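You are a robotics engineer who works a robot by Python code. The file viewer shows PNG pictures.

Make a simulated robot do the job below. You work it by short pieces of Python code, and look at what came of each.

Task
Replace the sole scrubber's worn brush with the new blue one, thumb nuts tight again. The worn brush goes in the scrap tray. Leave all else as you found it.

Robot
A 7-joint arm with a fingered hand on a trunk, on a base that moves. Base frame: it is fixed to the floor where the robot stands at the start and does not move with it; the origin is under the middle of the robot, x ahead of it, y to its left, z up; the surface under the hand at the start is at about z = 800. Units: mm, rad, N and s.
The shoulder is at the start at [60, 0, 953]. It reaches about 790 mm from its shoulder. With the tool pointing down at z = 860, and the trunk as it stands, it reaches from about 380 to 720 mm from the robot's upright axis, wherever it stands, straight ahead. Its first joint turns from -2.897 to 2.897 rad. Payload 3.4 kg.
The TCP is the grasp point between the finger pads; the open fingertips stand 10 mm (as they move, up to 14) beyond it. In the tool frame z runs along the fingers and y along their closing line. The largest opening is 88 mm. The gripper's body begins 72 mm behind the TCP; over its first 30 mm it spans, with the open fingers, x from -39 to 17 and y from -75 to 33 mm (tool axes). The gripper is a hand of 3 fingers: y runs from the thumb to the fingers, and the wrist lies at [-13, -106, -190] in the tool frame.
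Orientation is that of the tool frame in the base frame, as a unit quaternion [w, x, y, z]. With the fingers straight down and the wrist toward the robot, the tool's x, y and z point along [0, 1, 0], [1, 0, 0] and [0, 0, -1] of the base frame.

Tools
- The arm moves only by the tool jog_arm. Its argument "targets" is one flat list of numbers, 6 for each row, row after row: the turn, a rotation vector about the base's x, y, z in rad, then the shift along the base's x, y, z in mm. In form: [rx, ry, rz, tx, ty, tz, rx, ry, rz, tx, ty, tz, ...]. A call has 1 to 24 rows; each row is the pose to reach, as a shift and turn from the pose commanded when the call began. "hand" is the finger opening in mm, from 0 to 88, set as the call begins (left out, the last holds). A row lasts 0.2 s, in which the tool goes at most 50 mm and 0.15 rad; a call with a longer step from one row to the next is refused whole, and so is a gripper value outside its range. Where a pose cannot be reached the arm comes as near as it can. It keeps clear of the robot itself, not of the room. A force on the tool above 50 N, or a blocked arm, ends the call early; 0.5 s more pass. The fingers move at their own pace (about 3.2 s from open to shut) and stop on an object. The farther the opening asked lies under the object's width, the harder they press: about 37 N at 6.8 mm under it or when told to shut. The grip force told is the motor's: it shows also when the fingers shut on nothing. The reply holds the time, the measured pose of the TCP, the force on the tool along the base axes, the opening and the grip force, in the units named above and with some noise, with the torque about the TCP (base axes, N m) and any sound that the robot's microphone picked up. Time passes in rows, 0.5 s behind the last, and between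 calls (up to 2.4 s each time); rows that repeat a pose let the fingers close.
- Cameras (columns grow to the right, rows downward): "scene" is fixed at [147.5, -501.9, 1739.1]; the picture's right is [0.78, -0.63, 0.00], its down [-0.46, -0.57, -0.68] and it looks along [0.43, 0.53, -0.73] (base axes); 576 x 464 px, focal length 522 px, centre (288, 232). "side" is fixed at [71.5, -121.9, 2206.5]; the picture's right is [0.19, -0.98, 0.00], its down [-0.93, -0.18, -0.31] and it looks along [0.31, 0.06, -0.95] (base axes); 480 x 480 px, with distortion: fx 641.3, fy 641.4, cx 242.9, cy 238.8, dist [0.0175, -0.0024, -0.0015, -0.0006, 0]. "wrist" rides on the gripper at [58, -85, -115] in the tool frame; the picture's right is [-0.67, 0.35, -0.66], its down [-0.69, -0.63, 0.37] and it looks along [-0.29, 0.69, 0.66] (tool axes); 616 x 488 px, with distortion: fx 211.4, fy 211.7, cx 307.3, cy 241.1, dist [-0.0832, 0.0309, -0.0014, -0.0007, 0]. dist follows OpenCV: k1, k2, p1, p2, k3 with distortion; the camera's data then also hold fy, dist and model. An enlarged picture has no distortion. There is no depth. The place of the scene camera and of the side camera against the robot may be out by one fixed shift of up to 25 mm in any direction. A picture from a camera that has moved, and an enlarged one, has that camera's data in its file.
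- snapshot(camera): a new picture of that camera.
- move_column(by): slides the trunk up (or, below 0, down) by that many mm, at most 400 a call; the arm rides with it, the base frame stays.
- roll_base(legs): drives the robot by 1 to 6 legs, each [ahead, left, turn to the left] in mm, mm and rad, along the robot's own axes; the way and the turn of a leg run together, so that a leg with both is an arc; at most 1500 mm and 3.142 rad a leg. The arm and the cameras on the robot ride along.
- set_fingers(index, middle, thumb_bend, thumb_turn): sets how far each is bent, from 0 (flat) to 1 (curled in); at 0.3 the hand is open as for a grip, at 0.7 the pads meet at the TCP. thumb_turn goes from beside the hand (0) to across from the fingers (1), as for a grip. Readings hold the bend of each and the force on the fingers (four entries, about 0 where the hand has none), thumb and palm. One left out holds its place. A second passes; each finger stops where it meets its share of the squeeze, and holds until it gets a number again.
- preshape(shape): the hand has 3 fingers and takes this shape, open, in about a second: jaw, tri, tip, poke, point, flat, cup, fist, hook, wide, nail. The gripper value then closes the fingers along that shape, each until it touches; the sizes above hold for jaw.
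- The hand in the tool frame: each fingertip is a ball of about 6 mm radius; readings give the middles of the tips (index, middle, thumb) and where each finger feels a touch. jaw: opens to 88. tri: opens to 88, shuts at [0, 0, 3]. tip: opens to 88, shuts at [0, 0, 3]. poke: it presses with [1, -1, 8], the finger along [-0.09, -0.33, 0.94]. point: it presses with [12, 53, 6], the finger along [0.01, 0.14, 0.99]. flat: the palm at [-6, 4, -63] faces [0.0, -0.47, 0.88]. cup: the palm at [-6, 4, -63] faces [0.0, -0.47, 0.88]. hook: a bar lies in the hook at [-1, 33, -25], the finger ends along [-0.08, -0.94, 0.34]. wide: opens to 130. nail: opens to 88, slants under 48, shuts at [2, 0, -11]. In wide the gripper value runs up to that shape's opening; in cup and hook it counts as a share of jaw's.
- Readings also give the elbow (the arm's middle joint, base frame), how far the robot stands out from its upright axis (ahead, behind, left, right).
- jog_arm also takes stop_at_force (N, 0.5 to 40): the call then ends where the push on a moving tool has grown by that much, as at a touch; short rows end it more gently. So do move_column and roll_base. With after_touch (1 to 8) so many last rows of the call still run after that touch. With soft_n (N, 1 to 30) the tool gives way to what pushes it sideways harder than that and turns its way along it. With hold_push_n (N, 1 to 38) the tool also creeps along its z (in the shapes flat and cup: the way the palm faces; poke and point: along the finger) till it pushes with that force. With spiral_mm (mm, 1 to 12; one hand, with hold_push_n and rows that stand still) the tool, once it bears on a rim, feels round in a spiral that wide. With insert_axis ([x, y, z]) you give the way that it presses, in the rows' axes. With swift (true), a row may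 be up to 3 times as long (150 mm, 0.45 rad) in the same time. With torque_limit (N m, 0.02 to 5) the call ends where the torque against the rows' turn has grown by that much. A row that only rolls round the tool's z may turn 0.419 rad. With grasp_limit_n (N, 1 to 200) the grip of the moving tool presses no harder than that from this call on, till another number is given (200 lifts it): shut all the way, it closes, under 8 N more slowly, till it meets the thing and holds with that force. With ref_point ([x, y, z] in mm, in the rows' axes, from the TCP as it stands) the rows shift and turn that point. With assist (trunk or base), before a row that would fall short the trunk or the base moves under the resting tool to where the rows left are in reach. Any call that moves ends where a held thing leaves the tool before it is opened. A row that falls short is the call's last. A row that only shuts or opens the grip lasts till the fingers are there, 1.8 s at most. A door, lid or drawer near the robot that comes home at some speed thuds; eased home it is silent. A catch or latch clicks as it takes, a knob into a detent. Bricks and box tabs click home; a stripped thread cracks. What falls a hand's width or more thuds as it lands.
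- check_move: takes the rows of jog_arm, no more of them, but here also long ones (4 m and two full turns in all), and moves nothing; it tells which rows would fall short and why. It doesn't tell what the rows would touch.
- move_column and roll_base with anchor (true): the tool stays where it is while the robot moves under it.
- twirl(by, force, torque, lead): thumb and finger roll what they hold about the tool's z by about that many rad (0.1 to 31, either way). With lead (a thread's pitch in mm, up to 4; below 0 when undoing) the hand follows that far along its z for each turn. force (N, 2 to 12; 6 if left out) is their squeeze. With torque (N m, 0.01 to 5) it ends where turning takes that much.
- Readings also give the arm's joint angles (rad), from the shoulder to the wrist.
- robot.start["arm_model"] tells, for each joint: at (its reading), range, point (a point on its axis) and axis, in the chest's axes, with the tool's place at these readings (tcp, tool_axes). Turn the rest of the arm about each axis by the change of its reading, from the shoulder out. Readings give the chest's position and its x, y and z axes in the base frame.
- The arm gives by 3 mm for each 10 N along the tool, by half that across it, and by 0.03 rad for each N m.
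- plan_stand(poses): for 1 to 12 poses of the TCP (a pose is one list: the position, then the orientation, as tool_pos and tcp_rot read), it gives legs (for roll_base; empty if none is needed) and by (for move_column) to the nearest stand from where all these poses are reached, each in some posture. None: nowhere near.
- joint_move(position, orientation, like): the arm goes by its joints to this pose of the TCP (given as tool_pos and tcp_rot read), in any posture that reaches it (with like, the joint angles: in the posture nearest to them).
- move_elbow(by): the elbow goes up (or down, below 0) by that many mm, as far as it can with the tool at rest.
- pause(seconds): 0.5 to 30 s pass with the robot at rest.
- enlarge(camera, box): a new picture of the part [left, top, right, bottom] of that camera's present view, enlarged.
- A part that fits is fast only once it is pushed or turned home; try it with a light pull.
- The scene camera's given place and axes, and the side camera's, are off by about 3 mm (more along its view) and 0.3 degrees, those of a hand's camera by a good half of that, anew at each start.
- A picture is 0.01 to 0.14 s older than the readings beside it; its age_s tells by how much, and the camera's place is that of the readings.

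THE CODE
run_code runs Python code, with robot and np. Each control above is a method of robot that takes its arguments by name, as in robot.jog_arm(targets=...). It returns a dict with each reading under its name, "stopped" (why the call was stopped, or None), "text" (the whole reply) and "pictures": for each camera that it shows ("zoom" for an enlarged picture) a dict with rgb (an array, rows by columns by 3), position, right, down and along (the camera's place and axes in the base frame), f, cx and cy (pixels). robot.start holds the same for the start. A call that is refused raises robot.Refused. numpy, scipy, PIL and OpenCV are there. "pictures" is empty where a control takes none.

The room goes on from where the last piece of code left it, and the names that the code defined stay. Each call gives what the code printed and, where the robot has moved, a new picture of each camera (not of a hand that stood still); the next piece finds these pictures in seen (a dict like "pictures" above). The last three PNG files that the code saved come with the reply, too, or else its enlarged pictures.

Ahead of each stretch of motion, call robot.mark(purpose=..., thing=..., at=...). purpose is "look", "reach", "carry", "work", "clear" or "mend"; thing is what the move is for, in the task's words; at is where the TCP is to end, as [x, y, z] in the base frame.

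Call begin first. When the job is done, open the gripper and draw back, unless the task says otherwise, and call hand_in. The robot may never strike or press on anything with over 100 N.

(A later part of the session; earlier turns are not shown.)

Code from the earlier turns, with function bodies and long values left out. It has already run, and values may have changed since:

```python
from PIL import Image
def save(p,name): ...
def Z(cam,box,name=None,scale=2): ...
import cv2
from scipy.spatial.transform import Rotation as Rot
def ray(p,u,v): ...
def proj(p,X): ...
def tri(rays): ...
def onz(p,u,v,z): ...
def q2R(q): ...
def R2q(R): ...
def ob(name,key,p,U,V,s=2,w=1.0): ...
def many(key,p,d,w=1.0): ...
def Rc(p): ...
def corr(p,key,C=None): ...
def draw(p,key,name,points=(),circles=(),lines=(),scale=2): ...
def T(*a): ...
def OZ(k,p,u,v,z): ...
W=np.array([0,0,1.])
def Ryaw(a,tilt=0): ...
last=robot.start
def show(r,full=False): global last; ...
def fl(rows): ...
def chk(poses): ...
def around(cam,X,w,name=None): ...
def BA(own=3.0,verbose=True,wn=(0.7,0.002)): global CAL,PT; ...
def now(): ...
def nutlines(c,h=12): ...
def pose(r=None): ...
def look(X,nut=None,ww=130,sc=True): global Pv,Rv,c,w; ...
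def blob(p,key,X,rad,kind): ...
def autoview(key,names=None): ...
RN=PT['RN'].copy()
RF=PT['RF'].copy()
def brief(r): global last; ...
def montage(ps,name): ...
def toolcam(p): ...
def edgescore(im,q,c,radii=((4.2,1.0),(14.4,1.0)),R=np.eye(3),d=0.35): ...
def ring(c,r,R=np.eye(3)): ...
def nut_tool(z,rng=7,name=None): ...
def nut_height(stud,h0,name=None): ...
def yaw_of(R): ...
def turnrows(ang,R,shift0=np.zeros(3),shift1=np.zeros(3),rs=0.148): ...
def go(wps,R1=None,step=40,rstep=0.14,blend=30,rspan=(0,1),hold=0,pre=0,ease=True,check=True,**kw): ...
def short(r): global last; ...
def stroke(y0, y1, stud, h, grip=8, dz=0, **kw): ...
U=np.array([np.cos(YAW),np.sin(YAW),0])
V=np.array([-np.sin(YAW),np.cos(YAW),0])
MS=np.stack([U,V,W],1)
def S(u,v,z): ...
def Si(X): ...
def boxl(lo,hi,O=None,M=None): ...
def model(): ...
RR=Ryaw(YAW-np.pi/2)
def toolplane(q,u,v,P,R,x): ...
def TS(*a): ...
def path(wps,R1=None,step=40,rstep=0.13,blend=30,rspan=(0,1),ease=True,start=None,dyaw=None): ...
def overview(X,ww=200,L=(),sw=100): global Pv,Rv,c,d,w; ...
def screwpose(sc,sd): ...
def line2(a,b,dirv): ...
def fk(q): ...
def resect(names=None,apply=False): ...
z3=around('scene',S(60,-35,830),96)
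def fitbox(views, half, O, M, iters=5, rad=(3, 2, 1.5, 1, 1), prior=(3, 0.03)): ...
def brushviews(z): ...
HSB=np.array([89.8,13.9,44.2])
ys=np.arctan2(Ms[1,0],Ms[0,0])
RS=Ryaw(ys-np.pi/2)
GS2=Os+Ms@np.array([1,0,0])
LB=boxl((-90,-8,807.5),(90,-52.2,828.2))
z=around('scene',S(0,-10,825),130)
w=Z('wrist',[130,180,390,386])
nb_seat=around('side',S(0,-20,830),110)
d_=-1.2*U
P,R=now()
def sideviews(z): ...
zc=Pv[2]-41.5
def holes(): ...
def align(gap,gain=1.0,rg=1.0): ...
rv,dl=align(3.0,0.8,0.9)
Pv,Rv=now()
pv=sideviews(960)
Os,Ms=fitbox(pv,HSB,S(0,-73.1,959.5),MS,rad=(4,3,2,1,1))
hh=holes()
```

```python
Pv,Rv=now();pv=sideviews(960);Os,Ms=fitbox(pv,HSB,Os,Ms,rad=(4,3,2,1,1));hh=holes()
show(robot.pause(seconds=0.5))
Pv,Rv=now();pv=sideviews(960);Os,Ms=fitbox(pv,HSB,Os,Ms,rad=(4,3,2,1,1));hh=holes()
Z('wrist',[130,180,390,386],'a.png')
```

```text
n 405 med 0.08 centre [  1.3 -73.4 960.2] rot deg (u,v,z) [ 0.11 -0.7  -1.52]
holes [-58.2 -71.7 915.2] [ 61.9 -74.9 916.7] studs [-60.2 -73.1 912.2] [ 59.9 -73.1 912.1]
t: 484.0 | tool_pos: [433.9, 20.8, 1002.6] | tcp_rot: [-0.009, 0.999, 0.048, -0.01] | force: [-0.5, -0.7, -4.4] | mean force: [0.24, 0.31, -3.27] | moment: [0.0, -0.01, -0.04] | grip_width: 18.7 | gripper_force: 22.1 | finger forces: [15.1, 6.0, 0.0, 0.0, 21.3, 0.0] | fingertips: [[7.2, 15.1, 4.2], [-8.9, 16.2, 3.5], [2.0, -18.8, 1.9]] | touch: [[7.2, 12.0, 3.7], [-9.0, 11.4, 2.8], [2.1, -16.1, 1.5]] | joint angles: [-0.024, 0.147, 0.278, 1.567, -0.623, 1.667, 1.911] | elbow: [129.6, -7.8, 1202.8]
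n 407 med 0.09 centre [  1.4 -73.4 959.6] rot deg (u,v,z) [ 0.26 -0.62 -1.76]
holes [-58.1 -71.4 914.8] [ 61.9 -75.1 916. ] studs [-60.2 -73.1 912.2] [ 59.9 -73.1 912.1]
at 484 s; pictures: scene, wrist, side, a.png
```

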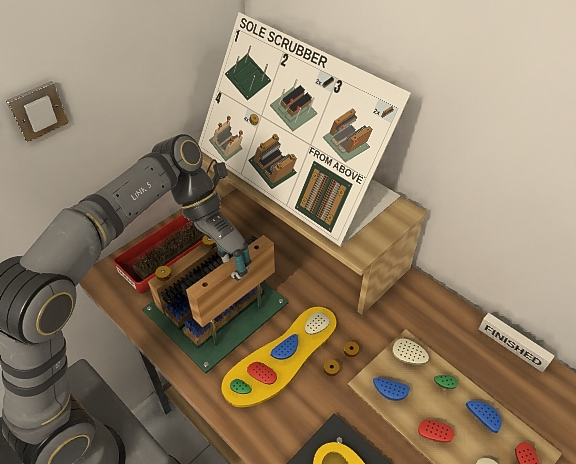

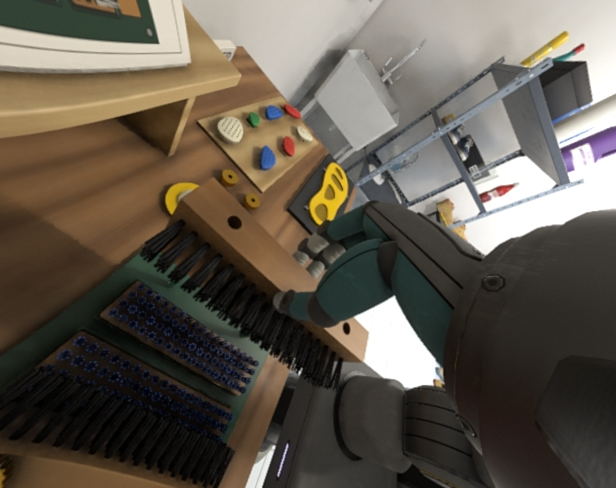

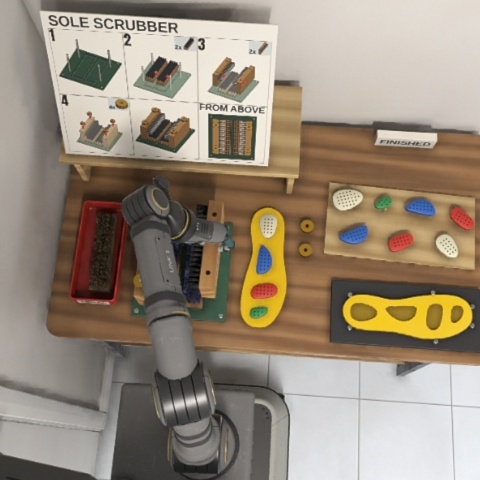

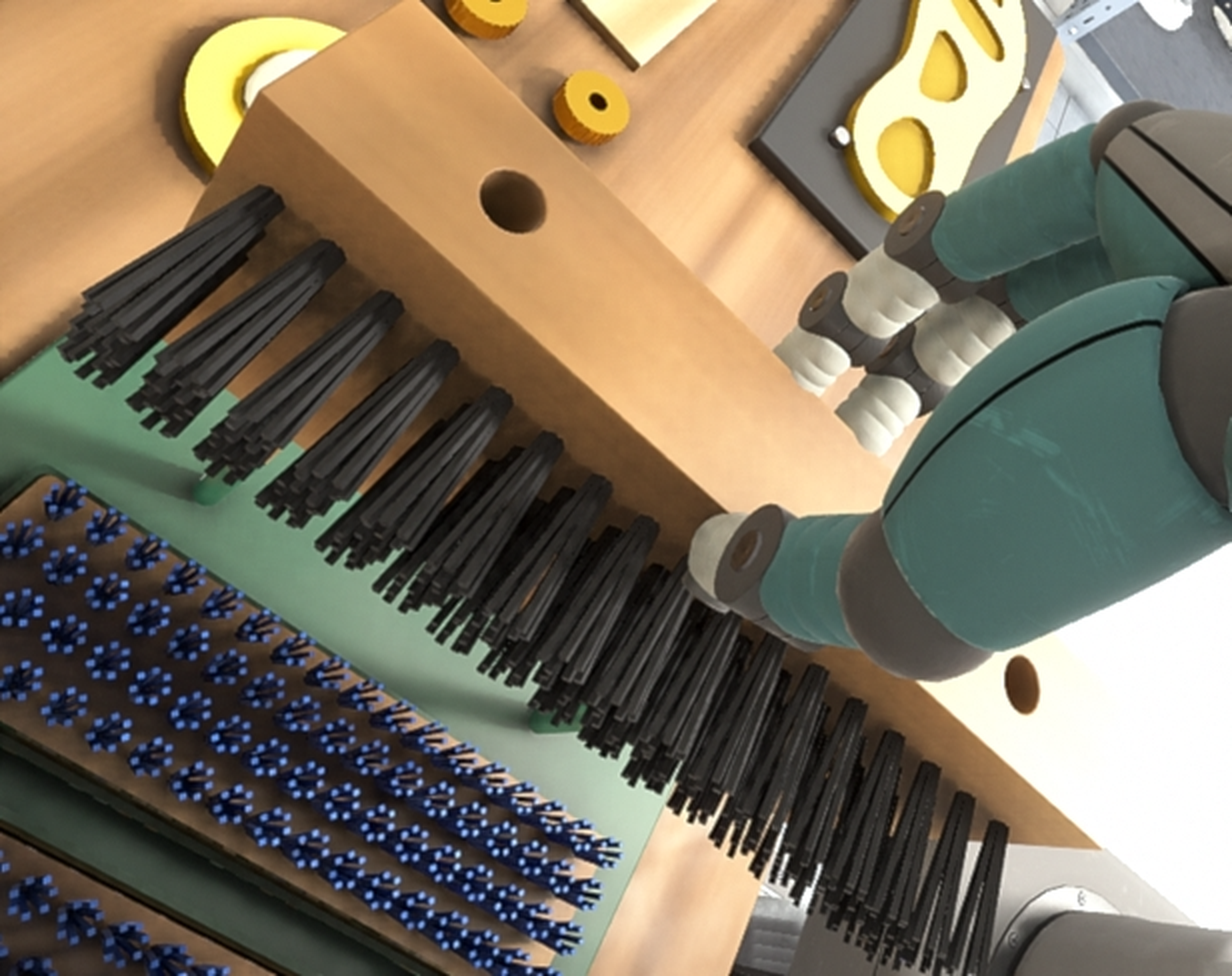

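```python
rv,dl=align(2.6,0.85,1.0);rv[2]+=np.radians(0.15)
rows=[np.r_[rv*.6,dl*.6]]+[np.r_[rv,dl-W*z] for z in (0,0.8,2,3.5,5.5,8,11,15)]
r=show(robot.jog_arm(targets=fl(rows),stop_at_force=4))
Pv,Rv=now();zc=Pv[2]-42;print(Si(Pv));pv=sideviews(950);Os,Ms=fitbox(pv,HSB,S(0,-73.1,zc),MS,rad=(4,3,2,1,1));hh=holes()
draw(pv[0][0],'scene','a.png',lines=boxl(-HSB,HSB,Os,Ms),points=hh)
```

```text
t: 486.3 | tool_pos: [432.2, 21.5, 988.3] | tcp_rot: [-0.004, 0.998, 0.065, -0.013] | force: [0.4, -0.1, -2.4] | moment: [0.03, 0.01, -0.03] | grip_width: 18.6 | gripper_force: 22.0 | finger forces: [15.5, 6.1, 0.1, 0.1, 21.8, 0.0] | fingertips: [[7.8, 15.8, 4.1], [-8.9, 16.2, 3.5], [2.2, -19.3, 2.9]] | touch: [[7.3, 12.0, 3.9], [-9.7, 12.3, 2.9], [1.8, -15.7, 1.5]] | joint angles: [-0.026, 0.14, 0.279, 1.627, -0.632, 1.618, 1.915] | elbow: [128.0, -9.4, 1206.4] | joints allow a turn about the tool's z of: [0.698, -3.665]
[  0.7 -75.9 986.5]
n 448 med 0.09 centre [ -0.1 -73.1 945. ] rot deg (u,v,z) [ 0.1  -0.41  0.52]
holes [-59.8 -73.5 900.4] [ 60.3 -72.4 901.2] studs [-60.2 -73.1 912.2] [ 59.9 -73.1 912.1]
at 486 s; pictures: scene, wrist, side, a.png
```

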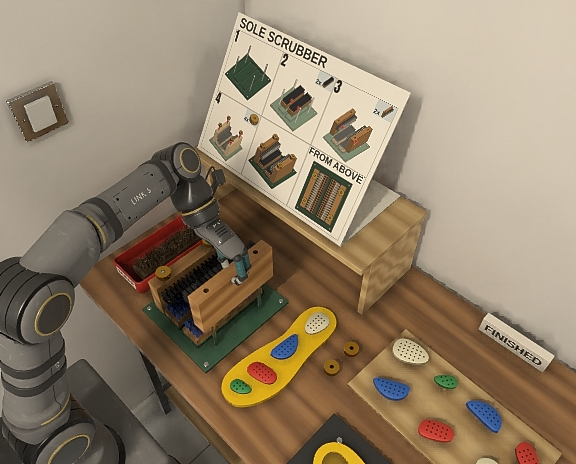

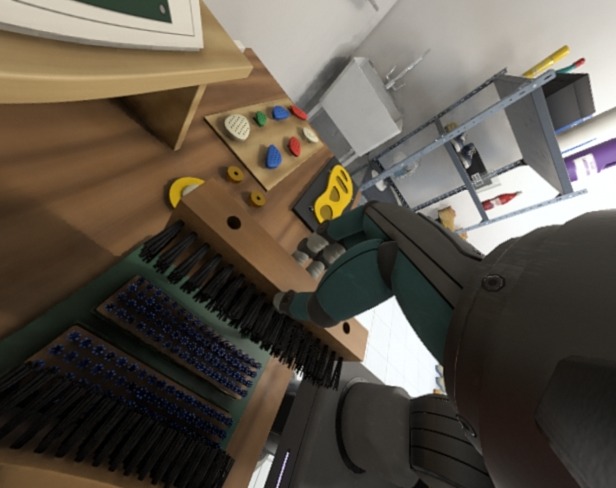

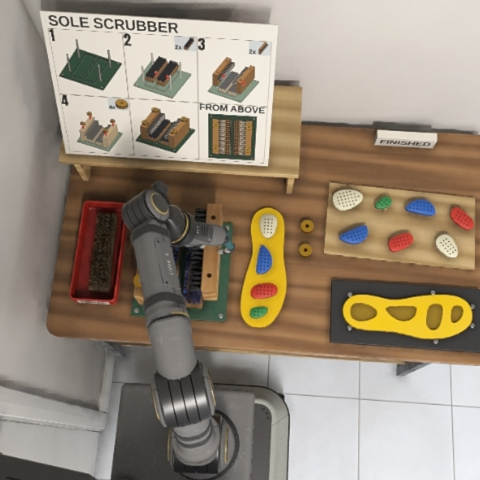

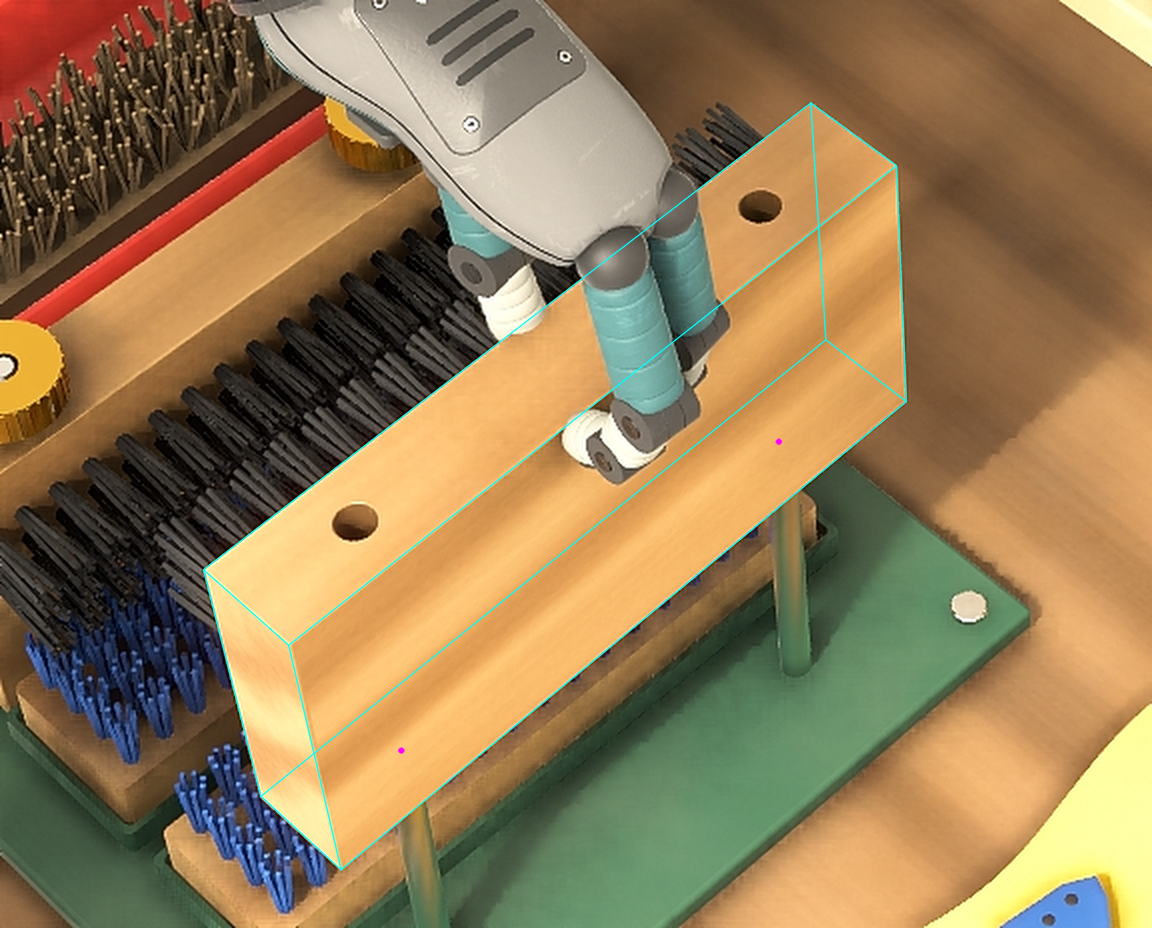

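```python
r=show(robot.jog_arm(targets=fl([[0,0,0,0,0,-z] for z in (5,15,25,35,45,55,65,75,83,88,91,93,95,97)]),stop_at_force=6))
Pv,Rv=now();zc=Pv[2]-42;print(Si(Pv));pv=sideviews(860);Os,Ms=fitbox(pv,HSB,S(0,-73.1,zc),MS,rad=(4,3,2,1,1));hh=holes()
draw(pv[0][0],'scene','a.png',lines=boxl((-89.7,-59.3,807.5),(89.7,-87,896)))
def findnut(X,name=None):
    vs=[(around(k,X,96 if k=='scene' else 80),k) for k in('scene','side')]
    D=[(cv2.GaussianBlur(np.asarray(p['rgb']).astype(np.float32),(0,0),.8),corr(p,k)) for p,k in vs];best=np.array(X,float)
    for g,gz in ((np.arange(-7,7.1,.5),[0]),(np.arange(-.6,.61,.15),np.arange(-1.5,1.6,.25))):
        s,a,b,z=max((sum(edgescore(im,q,best+[a,b,z]) for im,q in D),a,b,z) for a in g for b in g for z in gz);best=best+[a,b,z]
    if name: draw(vs[0][0],'scene',name,lines=nutlines(best,11),scale=1)
    return best,s
NA,s=findnut([515.3,-169,816],'b.png');print(NA,s)
NB,s=findnut([572,-163,816],'c.png');print(NB,s)
```

```text
t: 487.6 | tool_pos: [433.5, 21.6, 981.1] | tcp_rot: [-0.004, 0.998, 0.065, -0.013] | force: [2.6, 0.5, -1.7] | moment: [0.0, 0.02, -0.01] | grip_width: 19.0 | gripper_force: 22.0 | finger forces: [15.9, 6.7, 0.0, 0.0, 23.0, 0.0] | fingertips: [[7.7, 14.8, 3.0], [-9.0, 14.9, 3.2], [3.4, -20.0, 3.3]] | touch: [[7.7, 12.2, 4.0], [-9.5, 11.9, 2.8], [2.8, -15.9, 2.1]] | joint angles: [-0.028, 0.143, 0.276, 1.644, -0.632, 1.599, 1.923] | elbow: [130.4, -9.4, 1198.9] | joints allow a turn about the tool's z of: [0.698, -3.84] | stopped in row 3: the force on the tool changed by as much as was asked; the commanded pose now lies on the row's line, as far along as the tool got
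[  1.3 -75.3 980.6]
n 407 med 0.1 centre [  0.5 -73.4 937.7] rot deg (u,v,z) [0.26 1.8  0.57]
holes [-60.9 -73.8 895.4] [ 59.1 -72.6 891.7] studs [-60.2 -73.1 912.2] [ 59.9 -73.1 912.1]
[ 515.45 -168.7   815.25] 32.77477
[ 573.1 -163.2  815. ] 33.02179
at 488 s; pictures: scene, wrist, side, a.png, b.png, c.png
```

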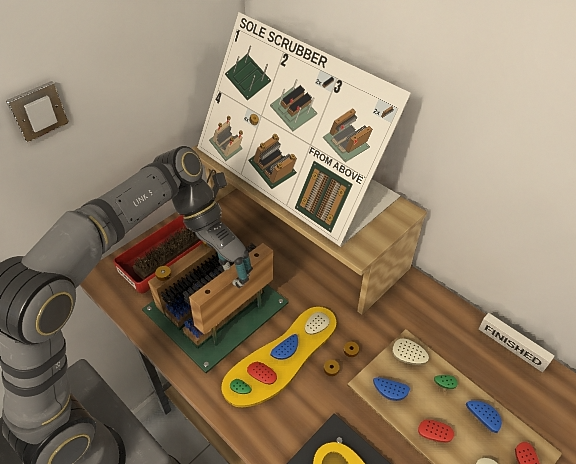

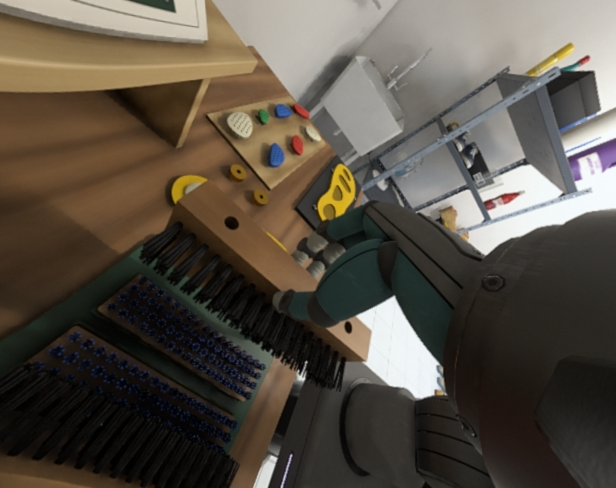

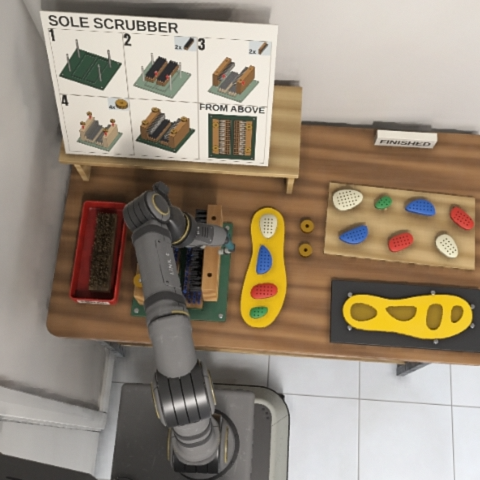

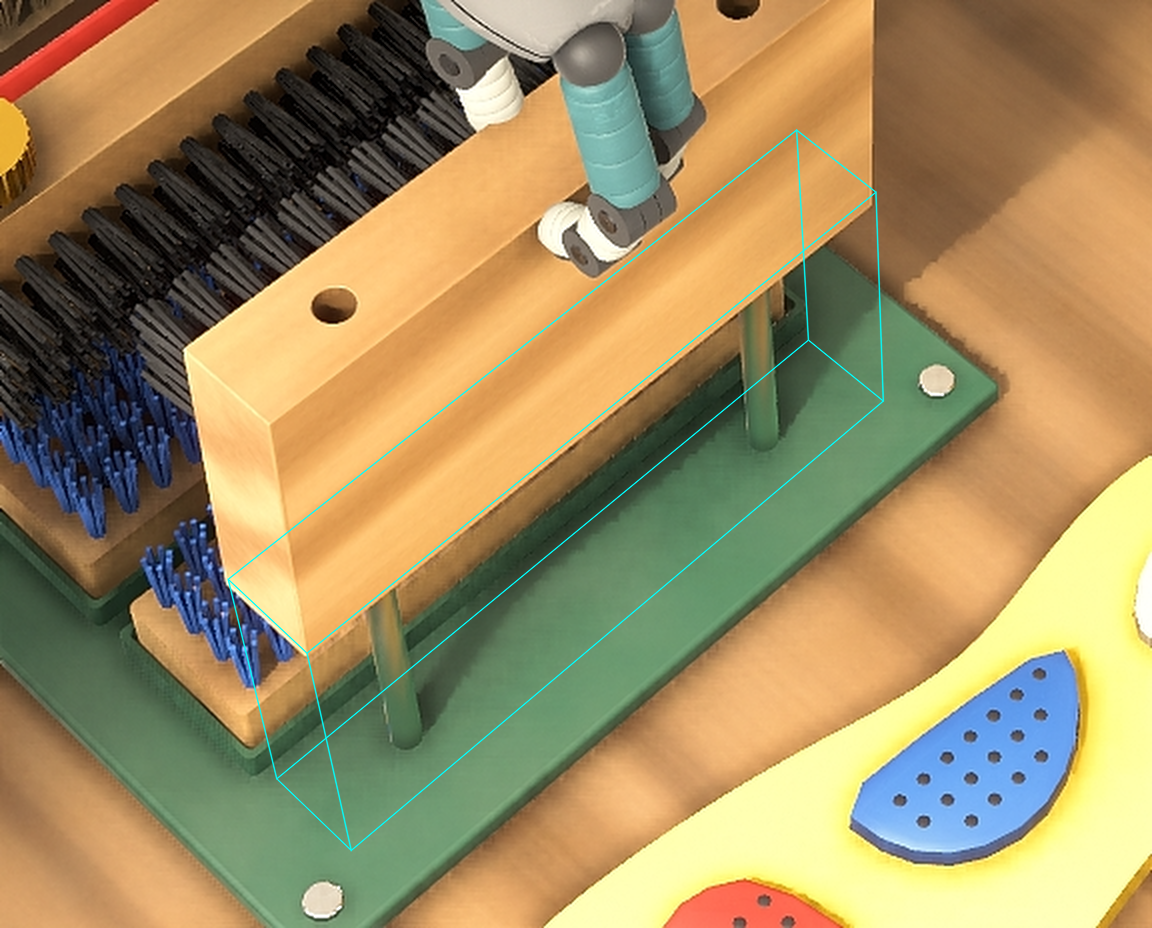

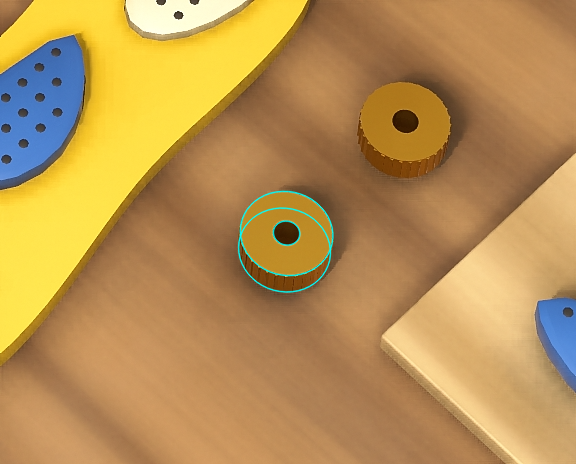

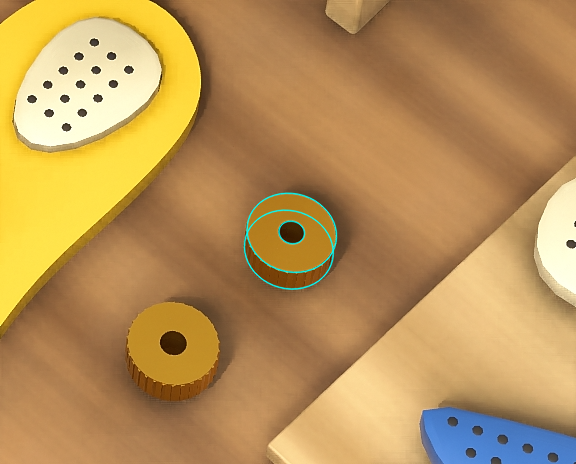

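```python
robot.mark(purpose='work',thing='right side brush',at=S(1,-75,894).round().tolist())
rv=np.radians(-0.9)*V+np.radians(-0.5)*W
dl=-0.7*U+0.1*V+1.8*W
show(robot.jog_arm(targets=fl([np.r_[rv*f,dl*f] for f in (.5,1)])))
Pv,Rv=now();pv=sideviews(940);Os,Ms=fitbox(pv,HSB,S(0,-73.1,940),MS,rad=(4,3,2,1,1));hh=holes()
draw(pv[0][0],'scene','a.png',lines=boxl(-HSB,HSB,Os,Ms),points=hh)
```

```text
t: 488.5 | tool_pos: [432.2, 21.6, 983.2] | tcp_rot: [-0.005, 0.998, 0.061, -0.008] | force: [1.5, 1.0, -1.2] | moment: [0.0, 0.02, -0.01] | grip_width: 18.5 | gripper_force: 21.8 | finger forces: [15.6, 7.3, 0.0, 0.0, 23.0, 0.0] | fingertips: [[6.5, 14.8, 3.8], [-10.0, 15.9, 4.0], [1.4, -18.2, 1.6]] | touch: [[7.4, 12.0, 4.5], [-9.0, 11.6, 2.9], [0.9, -16.1, 1.3]] | joint angles: [-0.03, 0.134, 0.278, 1.649, -0.632, 1.597, 1.939] | elbow: [125.1, -6.7, 1203.9] | joints allow a turn about the tool's z of: [0.698, -3.84]
n 440 med 0.09 centre [ -0.6 -73.1 938.9] rot deg (u,v,z) [0.03 0.28 0.41]
holes [-60.8 -73.5 895. ] [ 59.3 -72.6 894.4] studs [-60.2 -73.1 912.2] [ 59.9 -73.1 912.1]
at 488 s; pictures: scene, wrist, side, a.png
```

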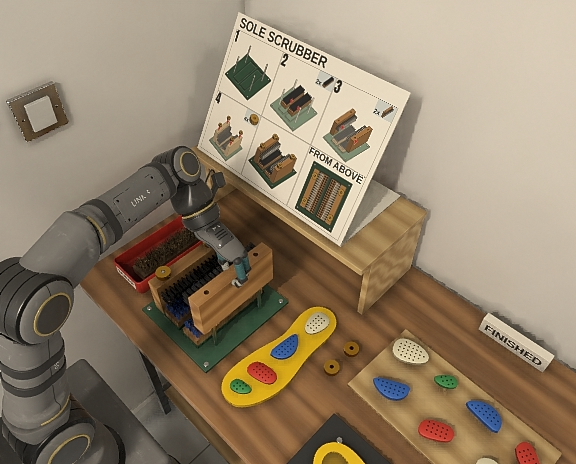

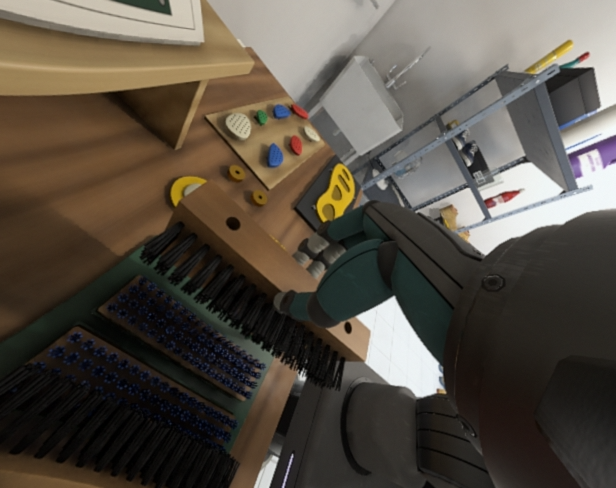

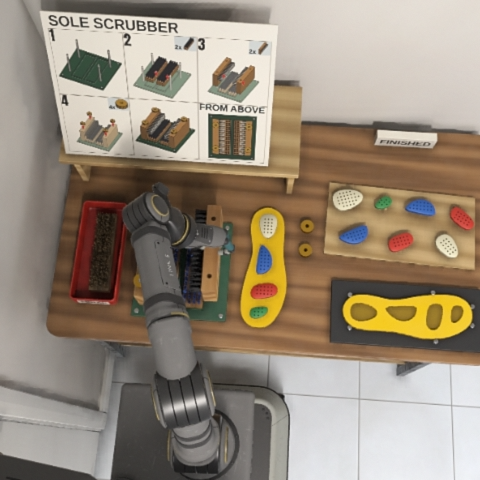

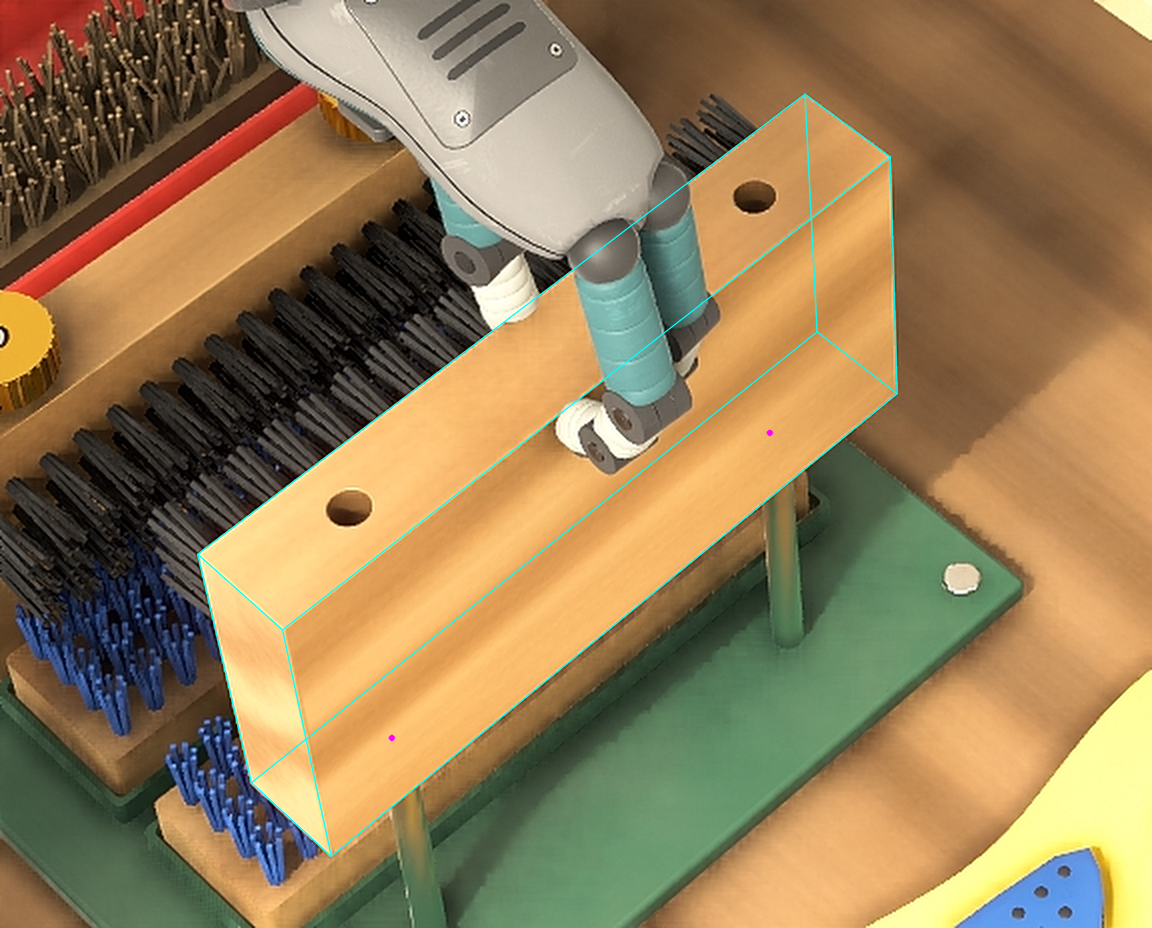

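```python
rv=np.radians(-0.45)*W;dl=0.6*U+0.15*V
r=show(robot.jog_arm(targets=fl([np.r_[rv,dl-W*z] for z in (-0.5,0,1,2.5,4.5,8,15,25,35,45,55,65,75,81,84,86,88,90)]),stop_at_force=6))
Pv,Rv=now();zc=Pv[2]-42;print(Si(Pv));pv=sideviews(zc);Os,Ms=fitbox(pv,HSB,S(0,-73.1,zc),MS,rad=(4,3,2,1,1));hh=holes()
draw(pv[0][0],'scene','a.png',lines=boxl((-89.7,-59.3,807.5),(89.7,-87,896)))
```

```text
t: 490.4 | tool_pos: [432.8, 21.2, 981.8] | tcp_rot: [-0.005, 0.998, 0.06, -0.008] | force: [1.8, 1.1, -1.2] | moment: [-0.01, -0.02, -0.02] | grip_width: 18.5 | gripper_force: 21.7 | finger forces: [15.5, 7.5, 0.0, 0.0, 23.0, 0.0] | fingertips: [[6.5, 14.8, 3.8], [-10.0, 15.9, 4.0], [1.4, -18.2, 1.6]] | touch: [[6.3, 11.8, 3.8], [-8.5, 11.8, 2.9], [0.6, -16.0, 2.4]] | joint angles: [-0.031, 0.14, 0.276, 1.648, -0.634, 1.595, 1.941] | elbow: [127.5, -6.7, 1202.8] | joints allow a turn about the tool's z of: [0.698, -3.84] | stopped in row 7: the force on the tool changed by as much as was asked; the commanded pose now lies on the row's line, as far along as the tool got
[  1.7 -74.4 979.9]
n 443 med 0.08 centre [  0.1 -72.9 937.9] rot deg (u,v,z) [-0.02  1.22  0.53]
holes [-60.9 -73.4 895. ] [ 59.2 -72.3 892.4] studs [-60.2 -73.1 912.2] [ 59.9 -73.1 912.1]
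at 490 s; pictures: scene, wrist, side, a.png
```

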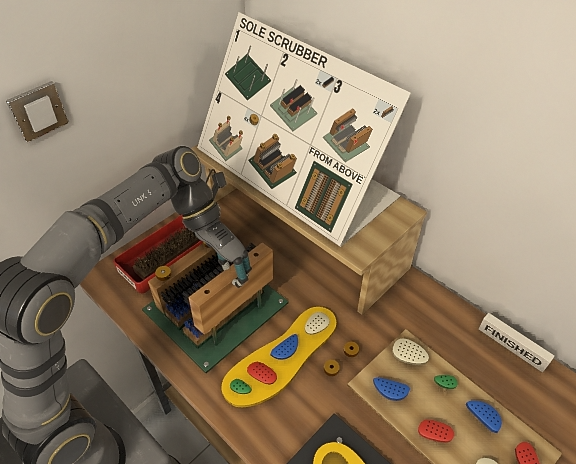

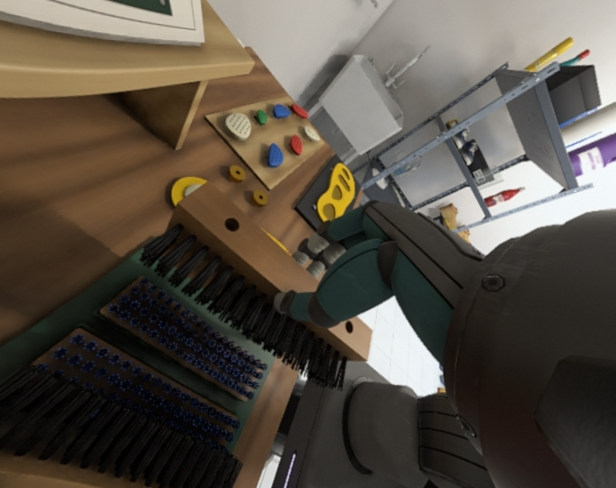

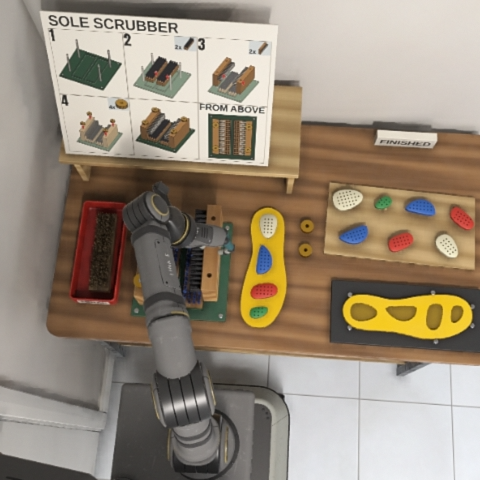

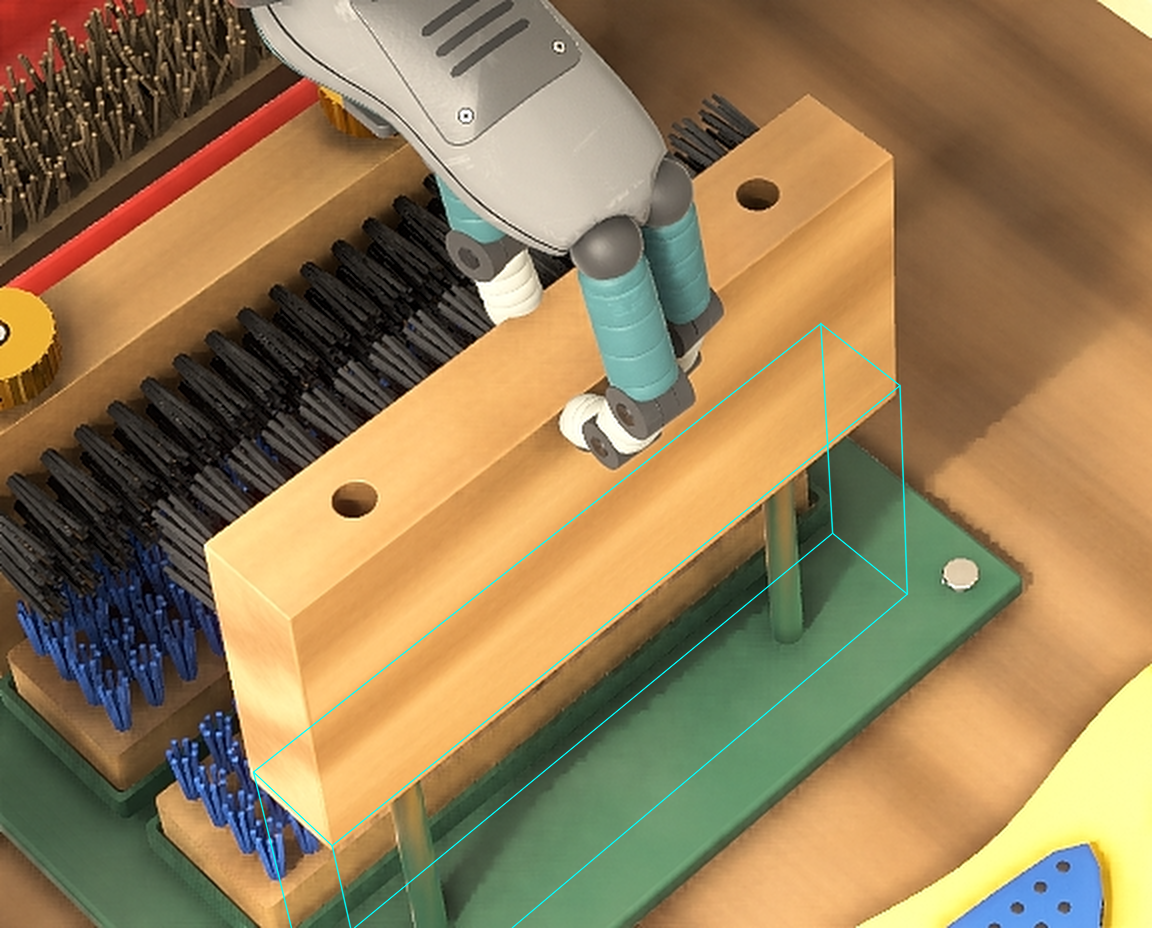

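```python
robot.mark(purpose='mend',thing='right side brush',at=S(1,-75,894).round().tolist())
rv=np.radians(-0.8)*W;dl=1.0*U+0.6*V+1.0*W
show(robot.jog_arm(targets=fl([np.r_[rv*f,dl*f] for f in (.5,1,1,1)])))
def meas():
    global Pv,Rv,pv,Os,Ms,hh
    Pv,Rv=now();zc=Pv[2]-42;print(Si(Pv));pv=sideviews(zc);Os,Ms=fitbox(pv,HSB,S(0,-73.1,zc),MS,rad=(4,3,2,1,1));hh=holes()
    draw(pv[0][0],'scene','a.png',lines=boxl(-HSB,HSB,Os,Ms),scale=1)
meas()
sv=Image.fromarray(np.asarray(z3['rgb']).astype(np.uint8)).crop((320,130,390,220)).resize((700,900),Image.LANCZOS);sv.save('b.png')
```

```text
t: 491.2 | tool_pos: [433.9, 21.5, 982.5] | tcp_rot: [-0.003, 0.999, 0.051, -0.008] | force: [-0.6, -0.3, -3.9] | mean force: [-0.01, -0.19, -2.9] | moment: [0.0, 0.01, 0.0] | grip_width: 18.4 | gripper_force: 21.9 | finger forces: [15.6, 7.3, 0.1, 0.0, 22.8, 0.1] | fingertips: [[6.5, 14.8, 3.8], [-10.0, 15.9, 4.0], [1.4, -18.2, 1.6]] | touch: [[7.3, 12.5, 3.5], [-9.3, 11.8, 2.6], [0.9, -17.1, 2.1]] | joint angles: [-0.037, 0.154, 0.274, 1.628, -0.634, 1.614, 1.957] | elbow: [130.5, -5.8, 1200.4] | joints allow a turn about the tool's z of: [0.698, -3.84]
[  1.5 -73.2 981.6]
n 435 med 0.08 centre [  1.  -72.3 938.6] rot deg (u,v,z) [-0.41  0.3   0.24]
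holes [-59.3 -72.8 894.8] [ 60.8 -72.3 894.1] studs [-60.2 -73.1 912.2] [ 59.9 -73.1 912.1]
at 491 s; pictures: scene, wrist, side, a.png, b.png
```

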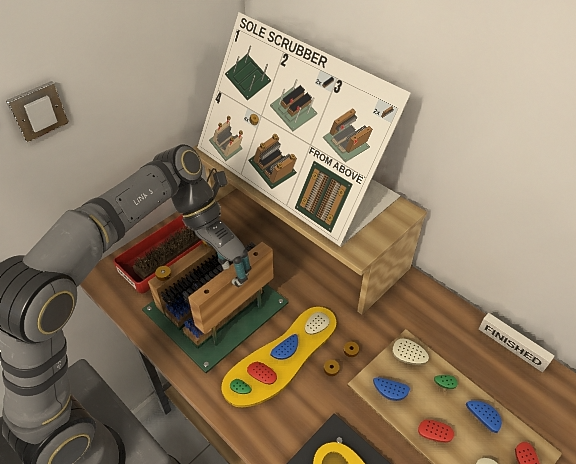

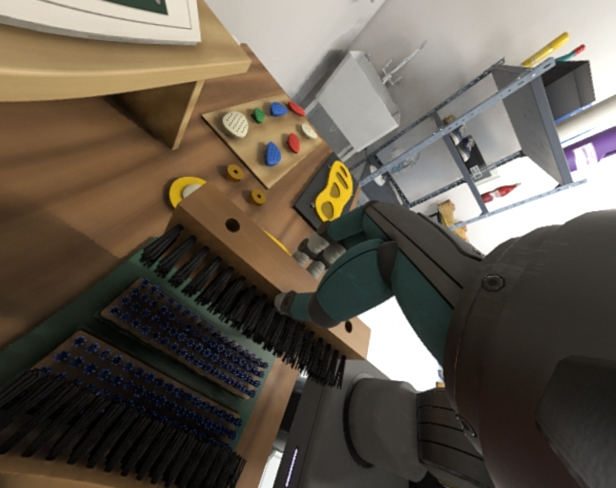

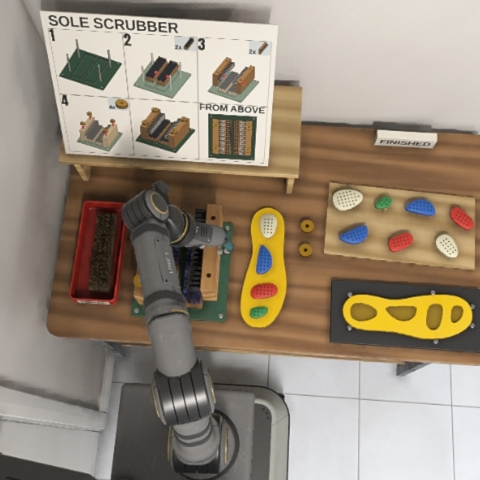

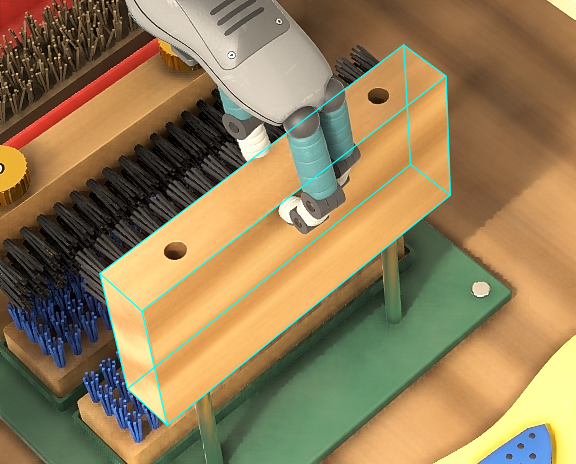

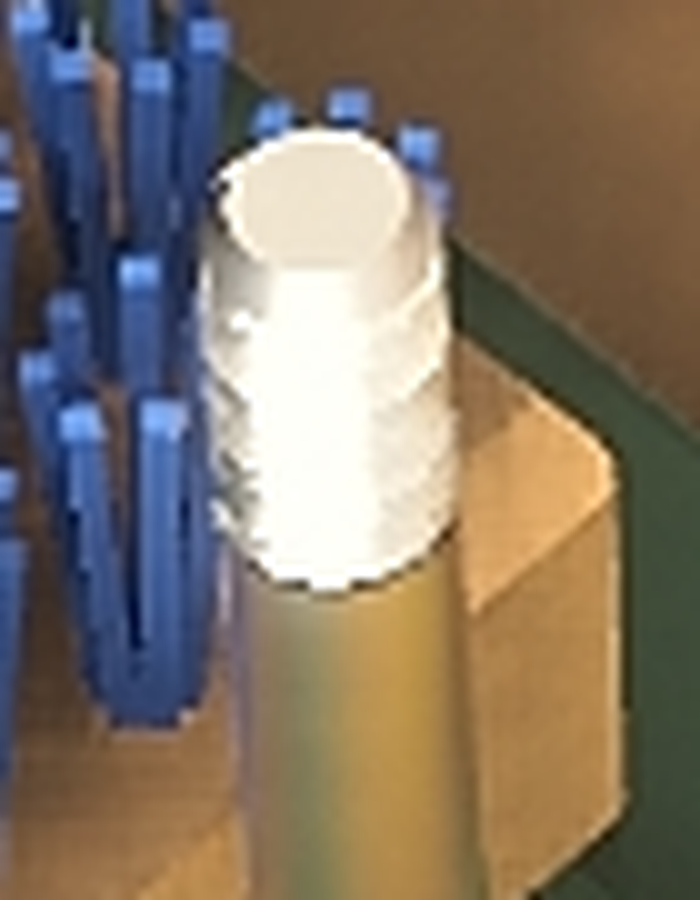

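```python
robot.mark(purpose='carry',thing='right side brush',at=S(1,-75,894).round().tolist())
dl=-0.5*U-0.3*V
r=show(robot.jog_arm(targets=fl([np.r_[0,0,0,dl*min(1,z/4)-W*z] for z in (1,2.5,4.5,8,15,25,35,45,55,65,75,81,84,86,88,90)]),stop_at_force=6))
meas()
```

```text
t: 496.1 | tool_pos: [433.1, 21.8, 894.5] | tcp_rot: [-0.004, 0.999, 0.051, -0.007] | force: [0.7, -0.5, 1.6] | moment: [-0.01, -0.03, -0.01] | grip_width: 18.7 | gripper_force: 22.4 | finger forces: [16.1, 6.9, 0.1, 0.0, 22.2, 0.0] | fingertips: [[6.5, 14.8, 3.8], [-8.7, 16.2, 3.3], [1.4, -18.2, 1.6]] | touch: [[7.0, 12.6, 3.7], [-7.5, 12.0, 2.6], [2.0, -16.6, 1.7]] | joint angles: [-0.047, 0.223, 0.262, 1.833, -0.661, 1.396, 2.122] | elbow: [148.6, -3.4, 1199.4] | joints allow a turn about the tool's z of: [1.745, -1.396]
[  1.3 -75.  893. ]
n 473 med 0.13 centre [ -0.1 -73.3 852. ] rot deg (u,v,z) [-0.18 -0.18  0.13]
holes [-60.  -73.6 807.6] [ 60.1 -73.3 807.9] studs [-60.2 -73.1 912.2] [ 59.9 -73.1 912.1]
at 496 s; pictures: scene, wrist, side, a.png
```

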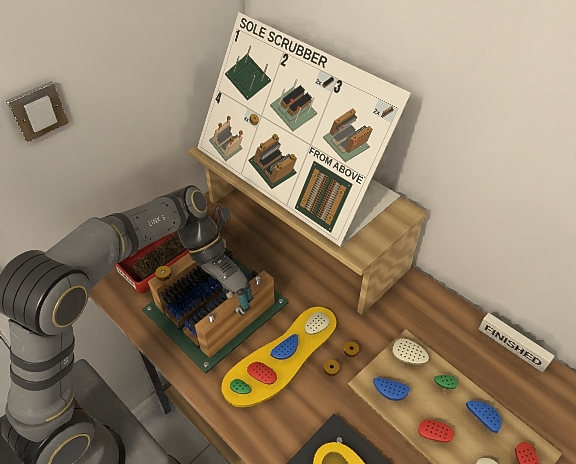

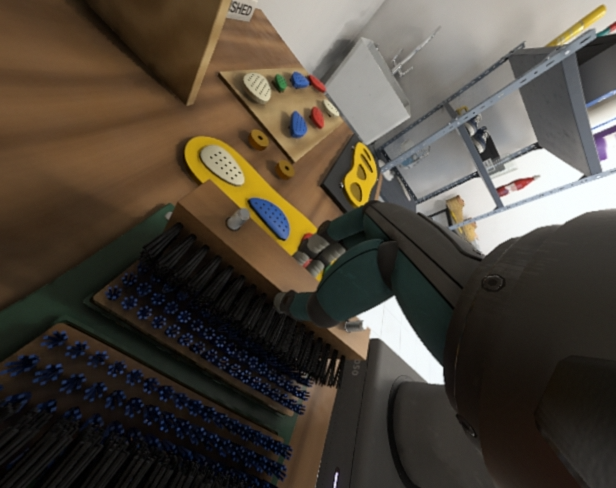

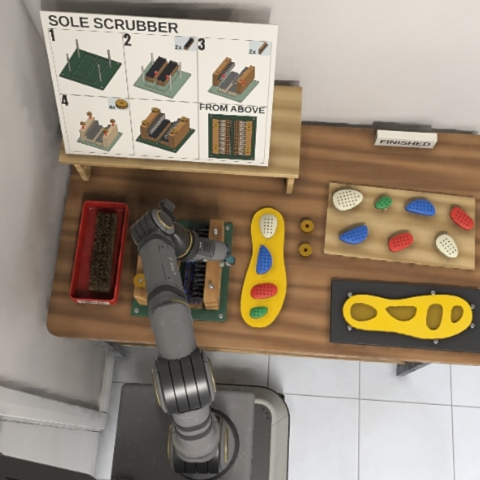

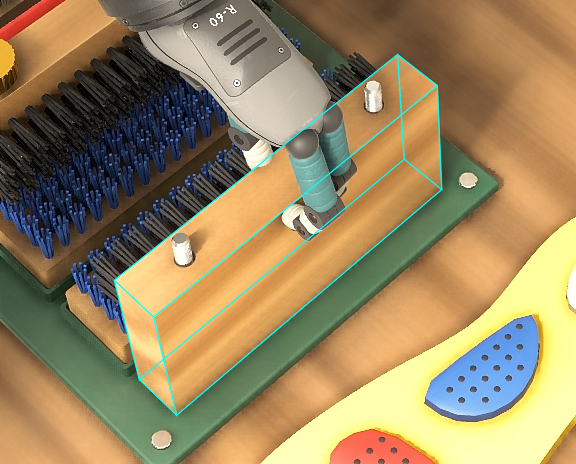

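```python
NT=np.array([-2.2,-0.6,-2.8])
Ra=Ryaw(np.radians(15));gB=NB-Ra@NT;gB[2]=812.8
chk([([500,-110,940],Ryaw(0)),(gB,Ra),([510,-100,940],Ryaw(1.0))]+[([491,31,z],Ryaw(np.radians(a))) for a,z in ((100,945),(135,935),(140,915),(90,912),(30,912),(-25,912))])
robot.mark(purpose='reach',thing='far thumb nut',at=gB.round().tolist())
P,R=now()
go([P+[0,0,52],[495,-110,940],[540,-158,885],gB+[0,0,42],gB+[0,0,18]],Ra,pre=1,hand=42,rspan=(.13,.7),blend=25)
P,R=now();zt=(P[2]+last['tool_pos'][2]-1.2)/2-815.6;n,s=nut_tool(zt,name='a.png');e=R@(n-NT);print(P,gB,n,s,e)
```

```text
would fall short: row 4, 5, 6, 7 (row 4: joint 6 at its end (1 is at the shoulder); short by 51.0 mm and 2.094 rad; another posture of the arm reaches the last pose; with assist the robot looks for a place from which the rows are in reach)
fingertips at the last pose, as now bent (base frame): [[506.0, 31.0, 908.0], [501.0, 17.0, 909.0], [473.0, 40.0, 910.0]]
t: 503.3 | tool_pos: [572.9, -162.2, 829.0] | tcp_rot: [-0.001, 0.609, 0.793, -0.002] | force: [-0.5, -0.4, 0.1] | moment: [0.01, -0.01, 0.02] | grip_width: 41.5 | gripper_force: 0.0 | finger forces: [0.0, 0.0, 0.1, 0.0, 0.0, 0.0] | fingertips: [[4.9, 27.1, 2.8], [-9.5, 26.8, 2.8], [-0.4, -27.9, 3.5]] | joint angles: [0.473, 0.55, -0.066, 1.581, 0.759, 0.613, -1.201] | elbow: [217.2, -86.1, 1159.1] | joints allow a turn about the tool's z of: [2.443, -1.222]
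[ 571.746 -160.623  827.208] [ 573.11 -160.92  812.8 ] [-0.7   -1.4   11.904] 16.71838 [ -1.179   1.258 -14.701]
at 503 s; pictures: scene, wrist, side, a.png
```

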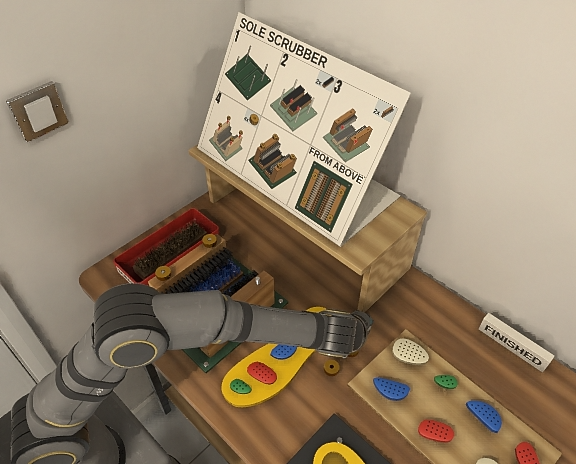

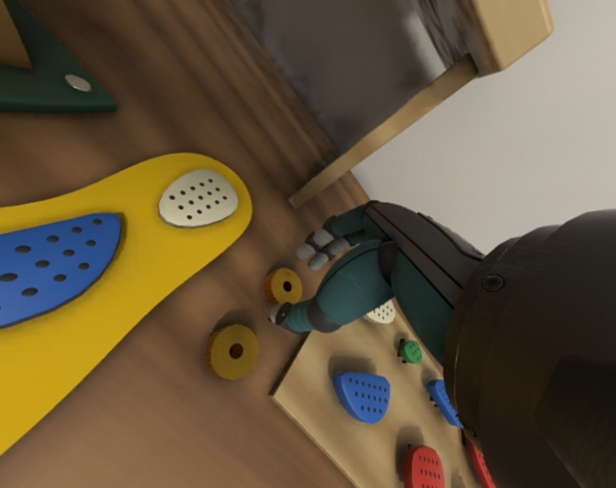

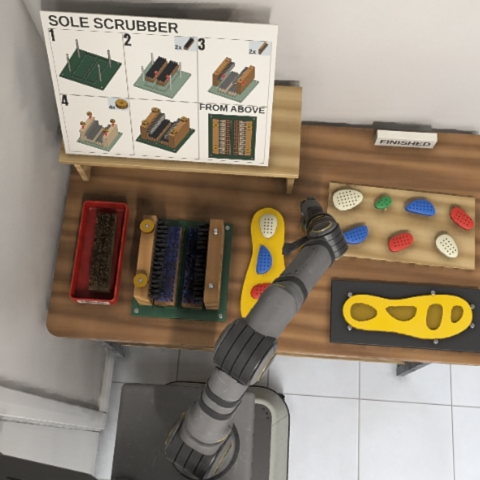

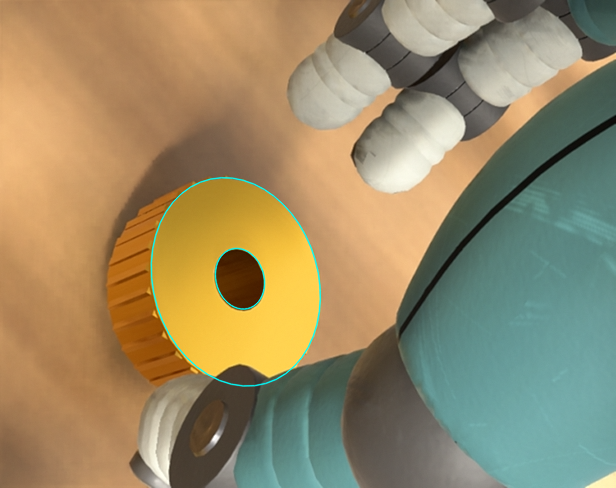

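```python
P,R=now(); print(P, np.degrees(yaw_of(R)))
print(gB, NB, NA, RF, RN, NT)
```

```text
[ 571.746 -160.623  827.208] 853.0677107001436
[ 573.11 -160.92  812.8 ] [ 573.1 -163.2  815. ] [ 515.45 -168.7   815.25] [491.124  30.785 912.097] [371.981  15.58  912.231] [-2.2 -0.6 -2.8]
at 503 s; pictures: none, as the robot has not moved
```

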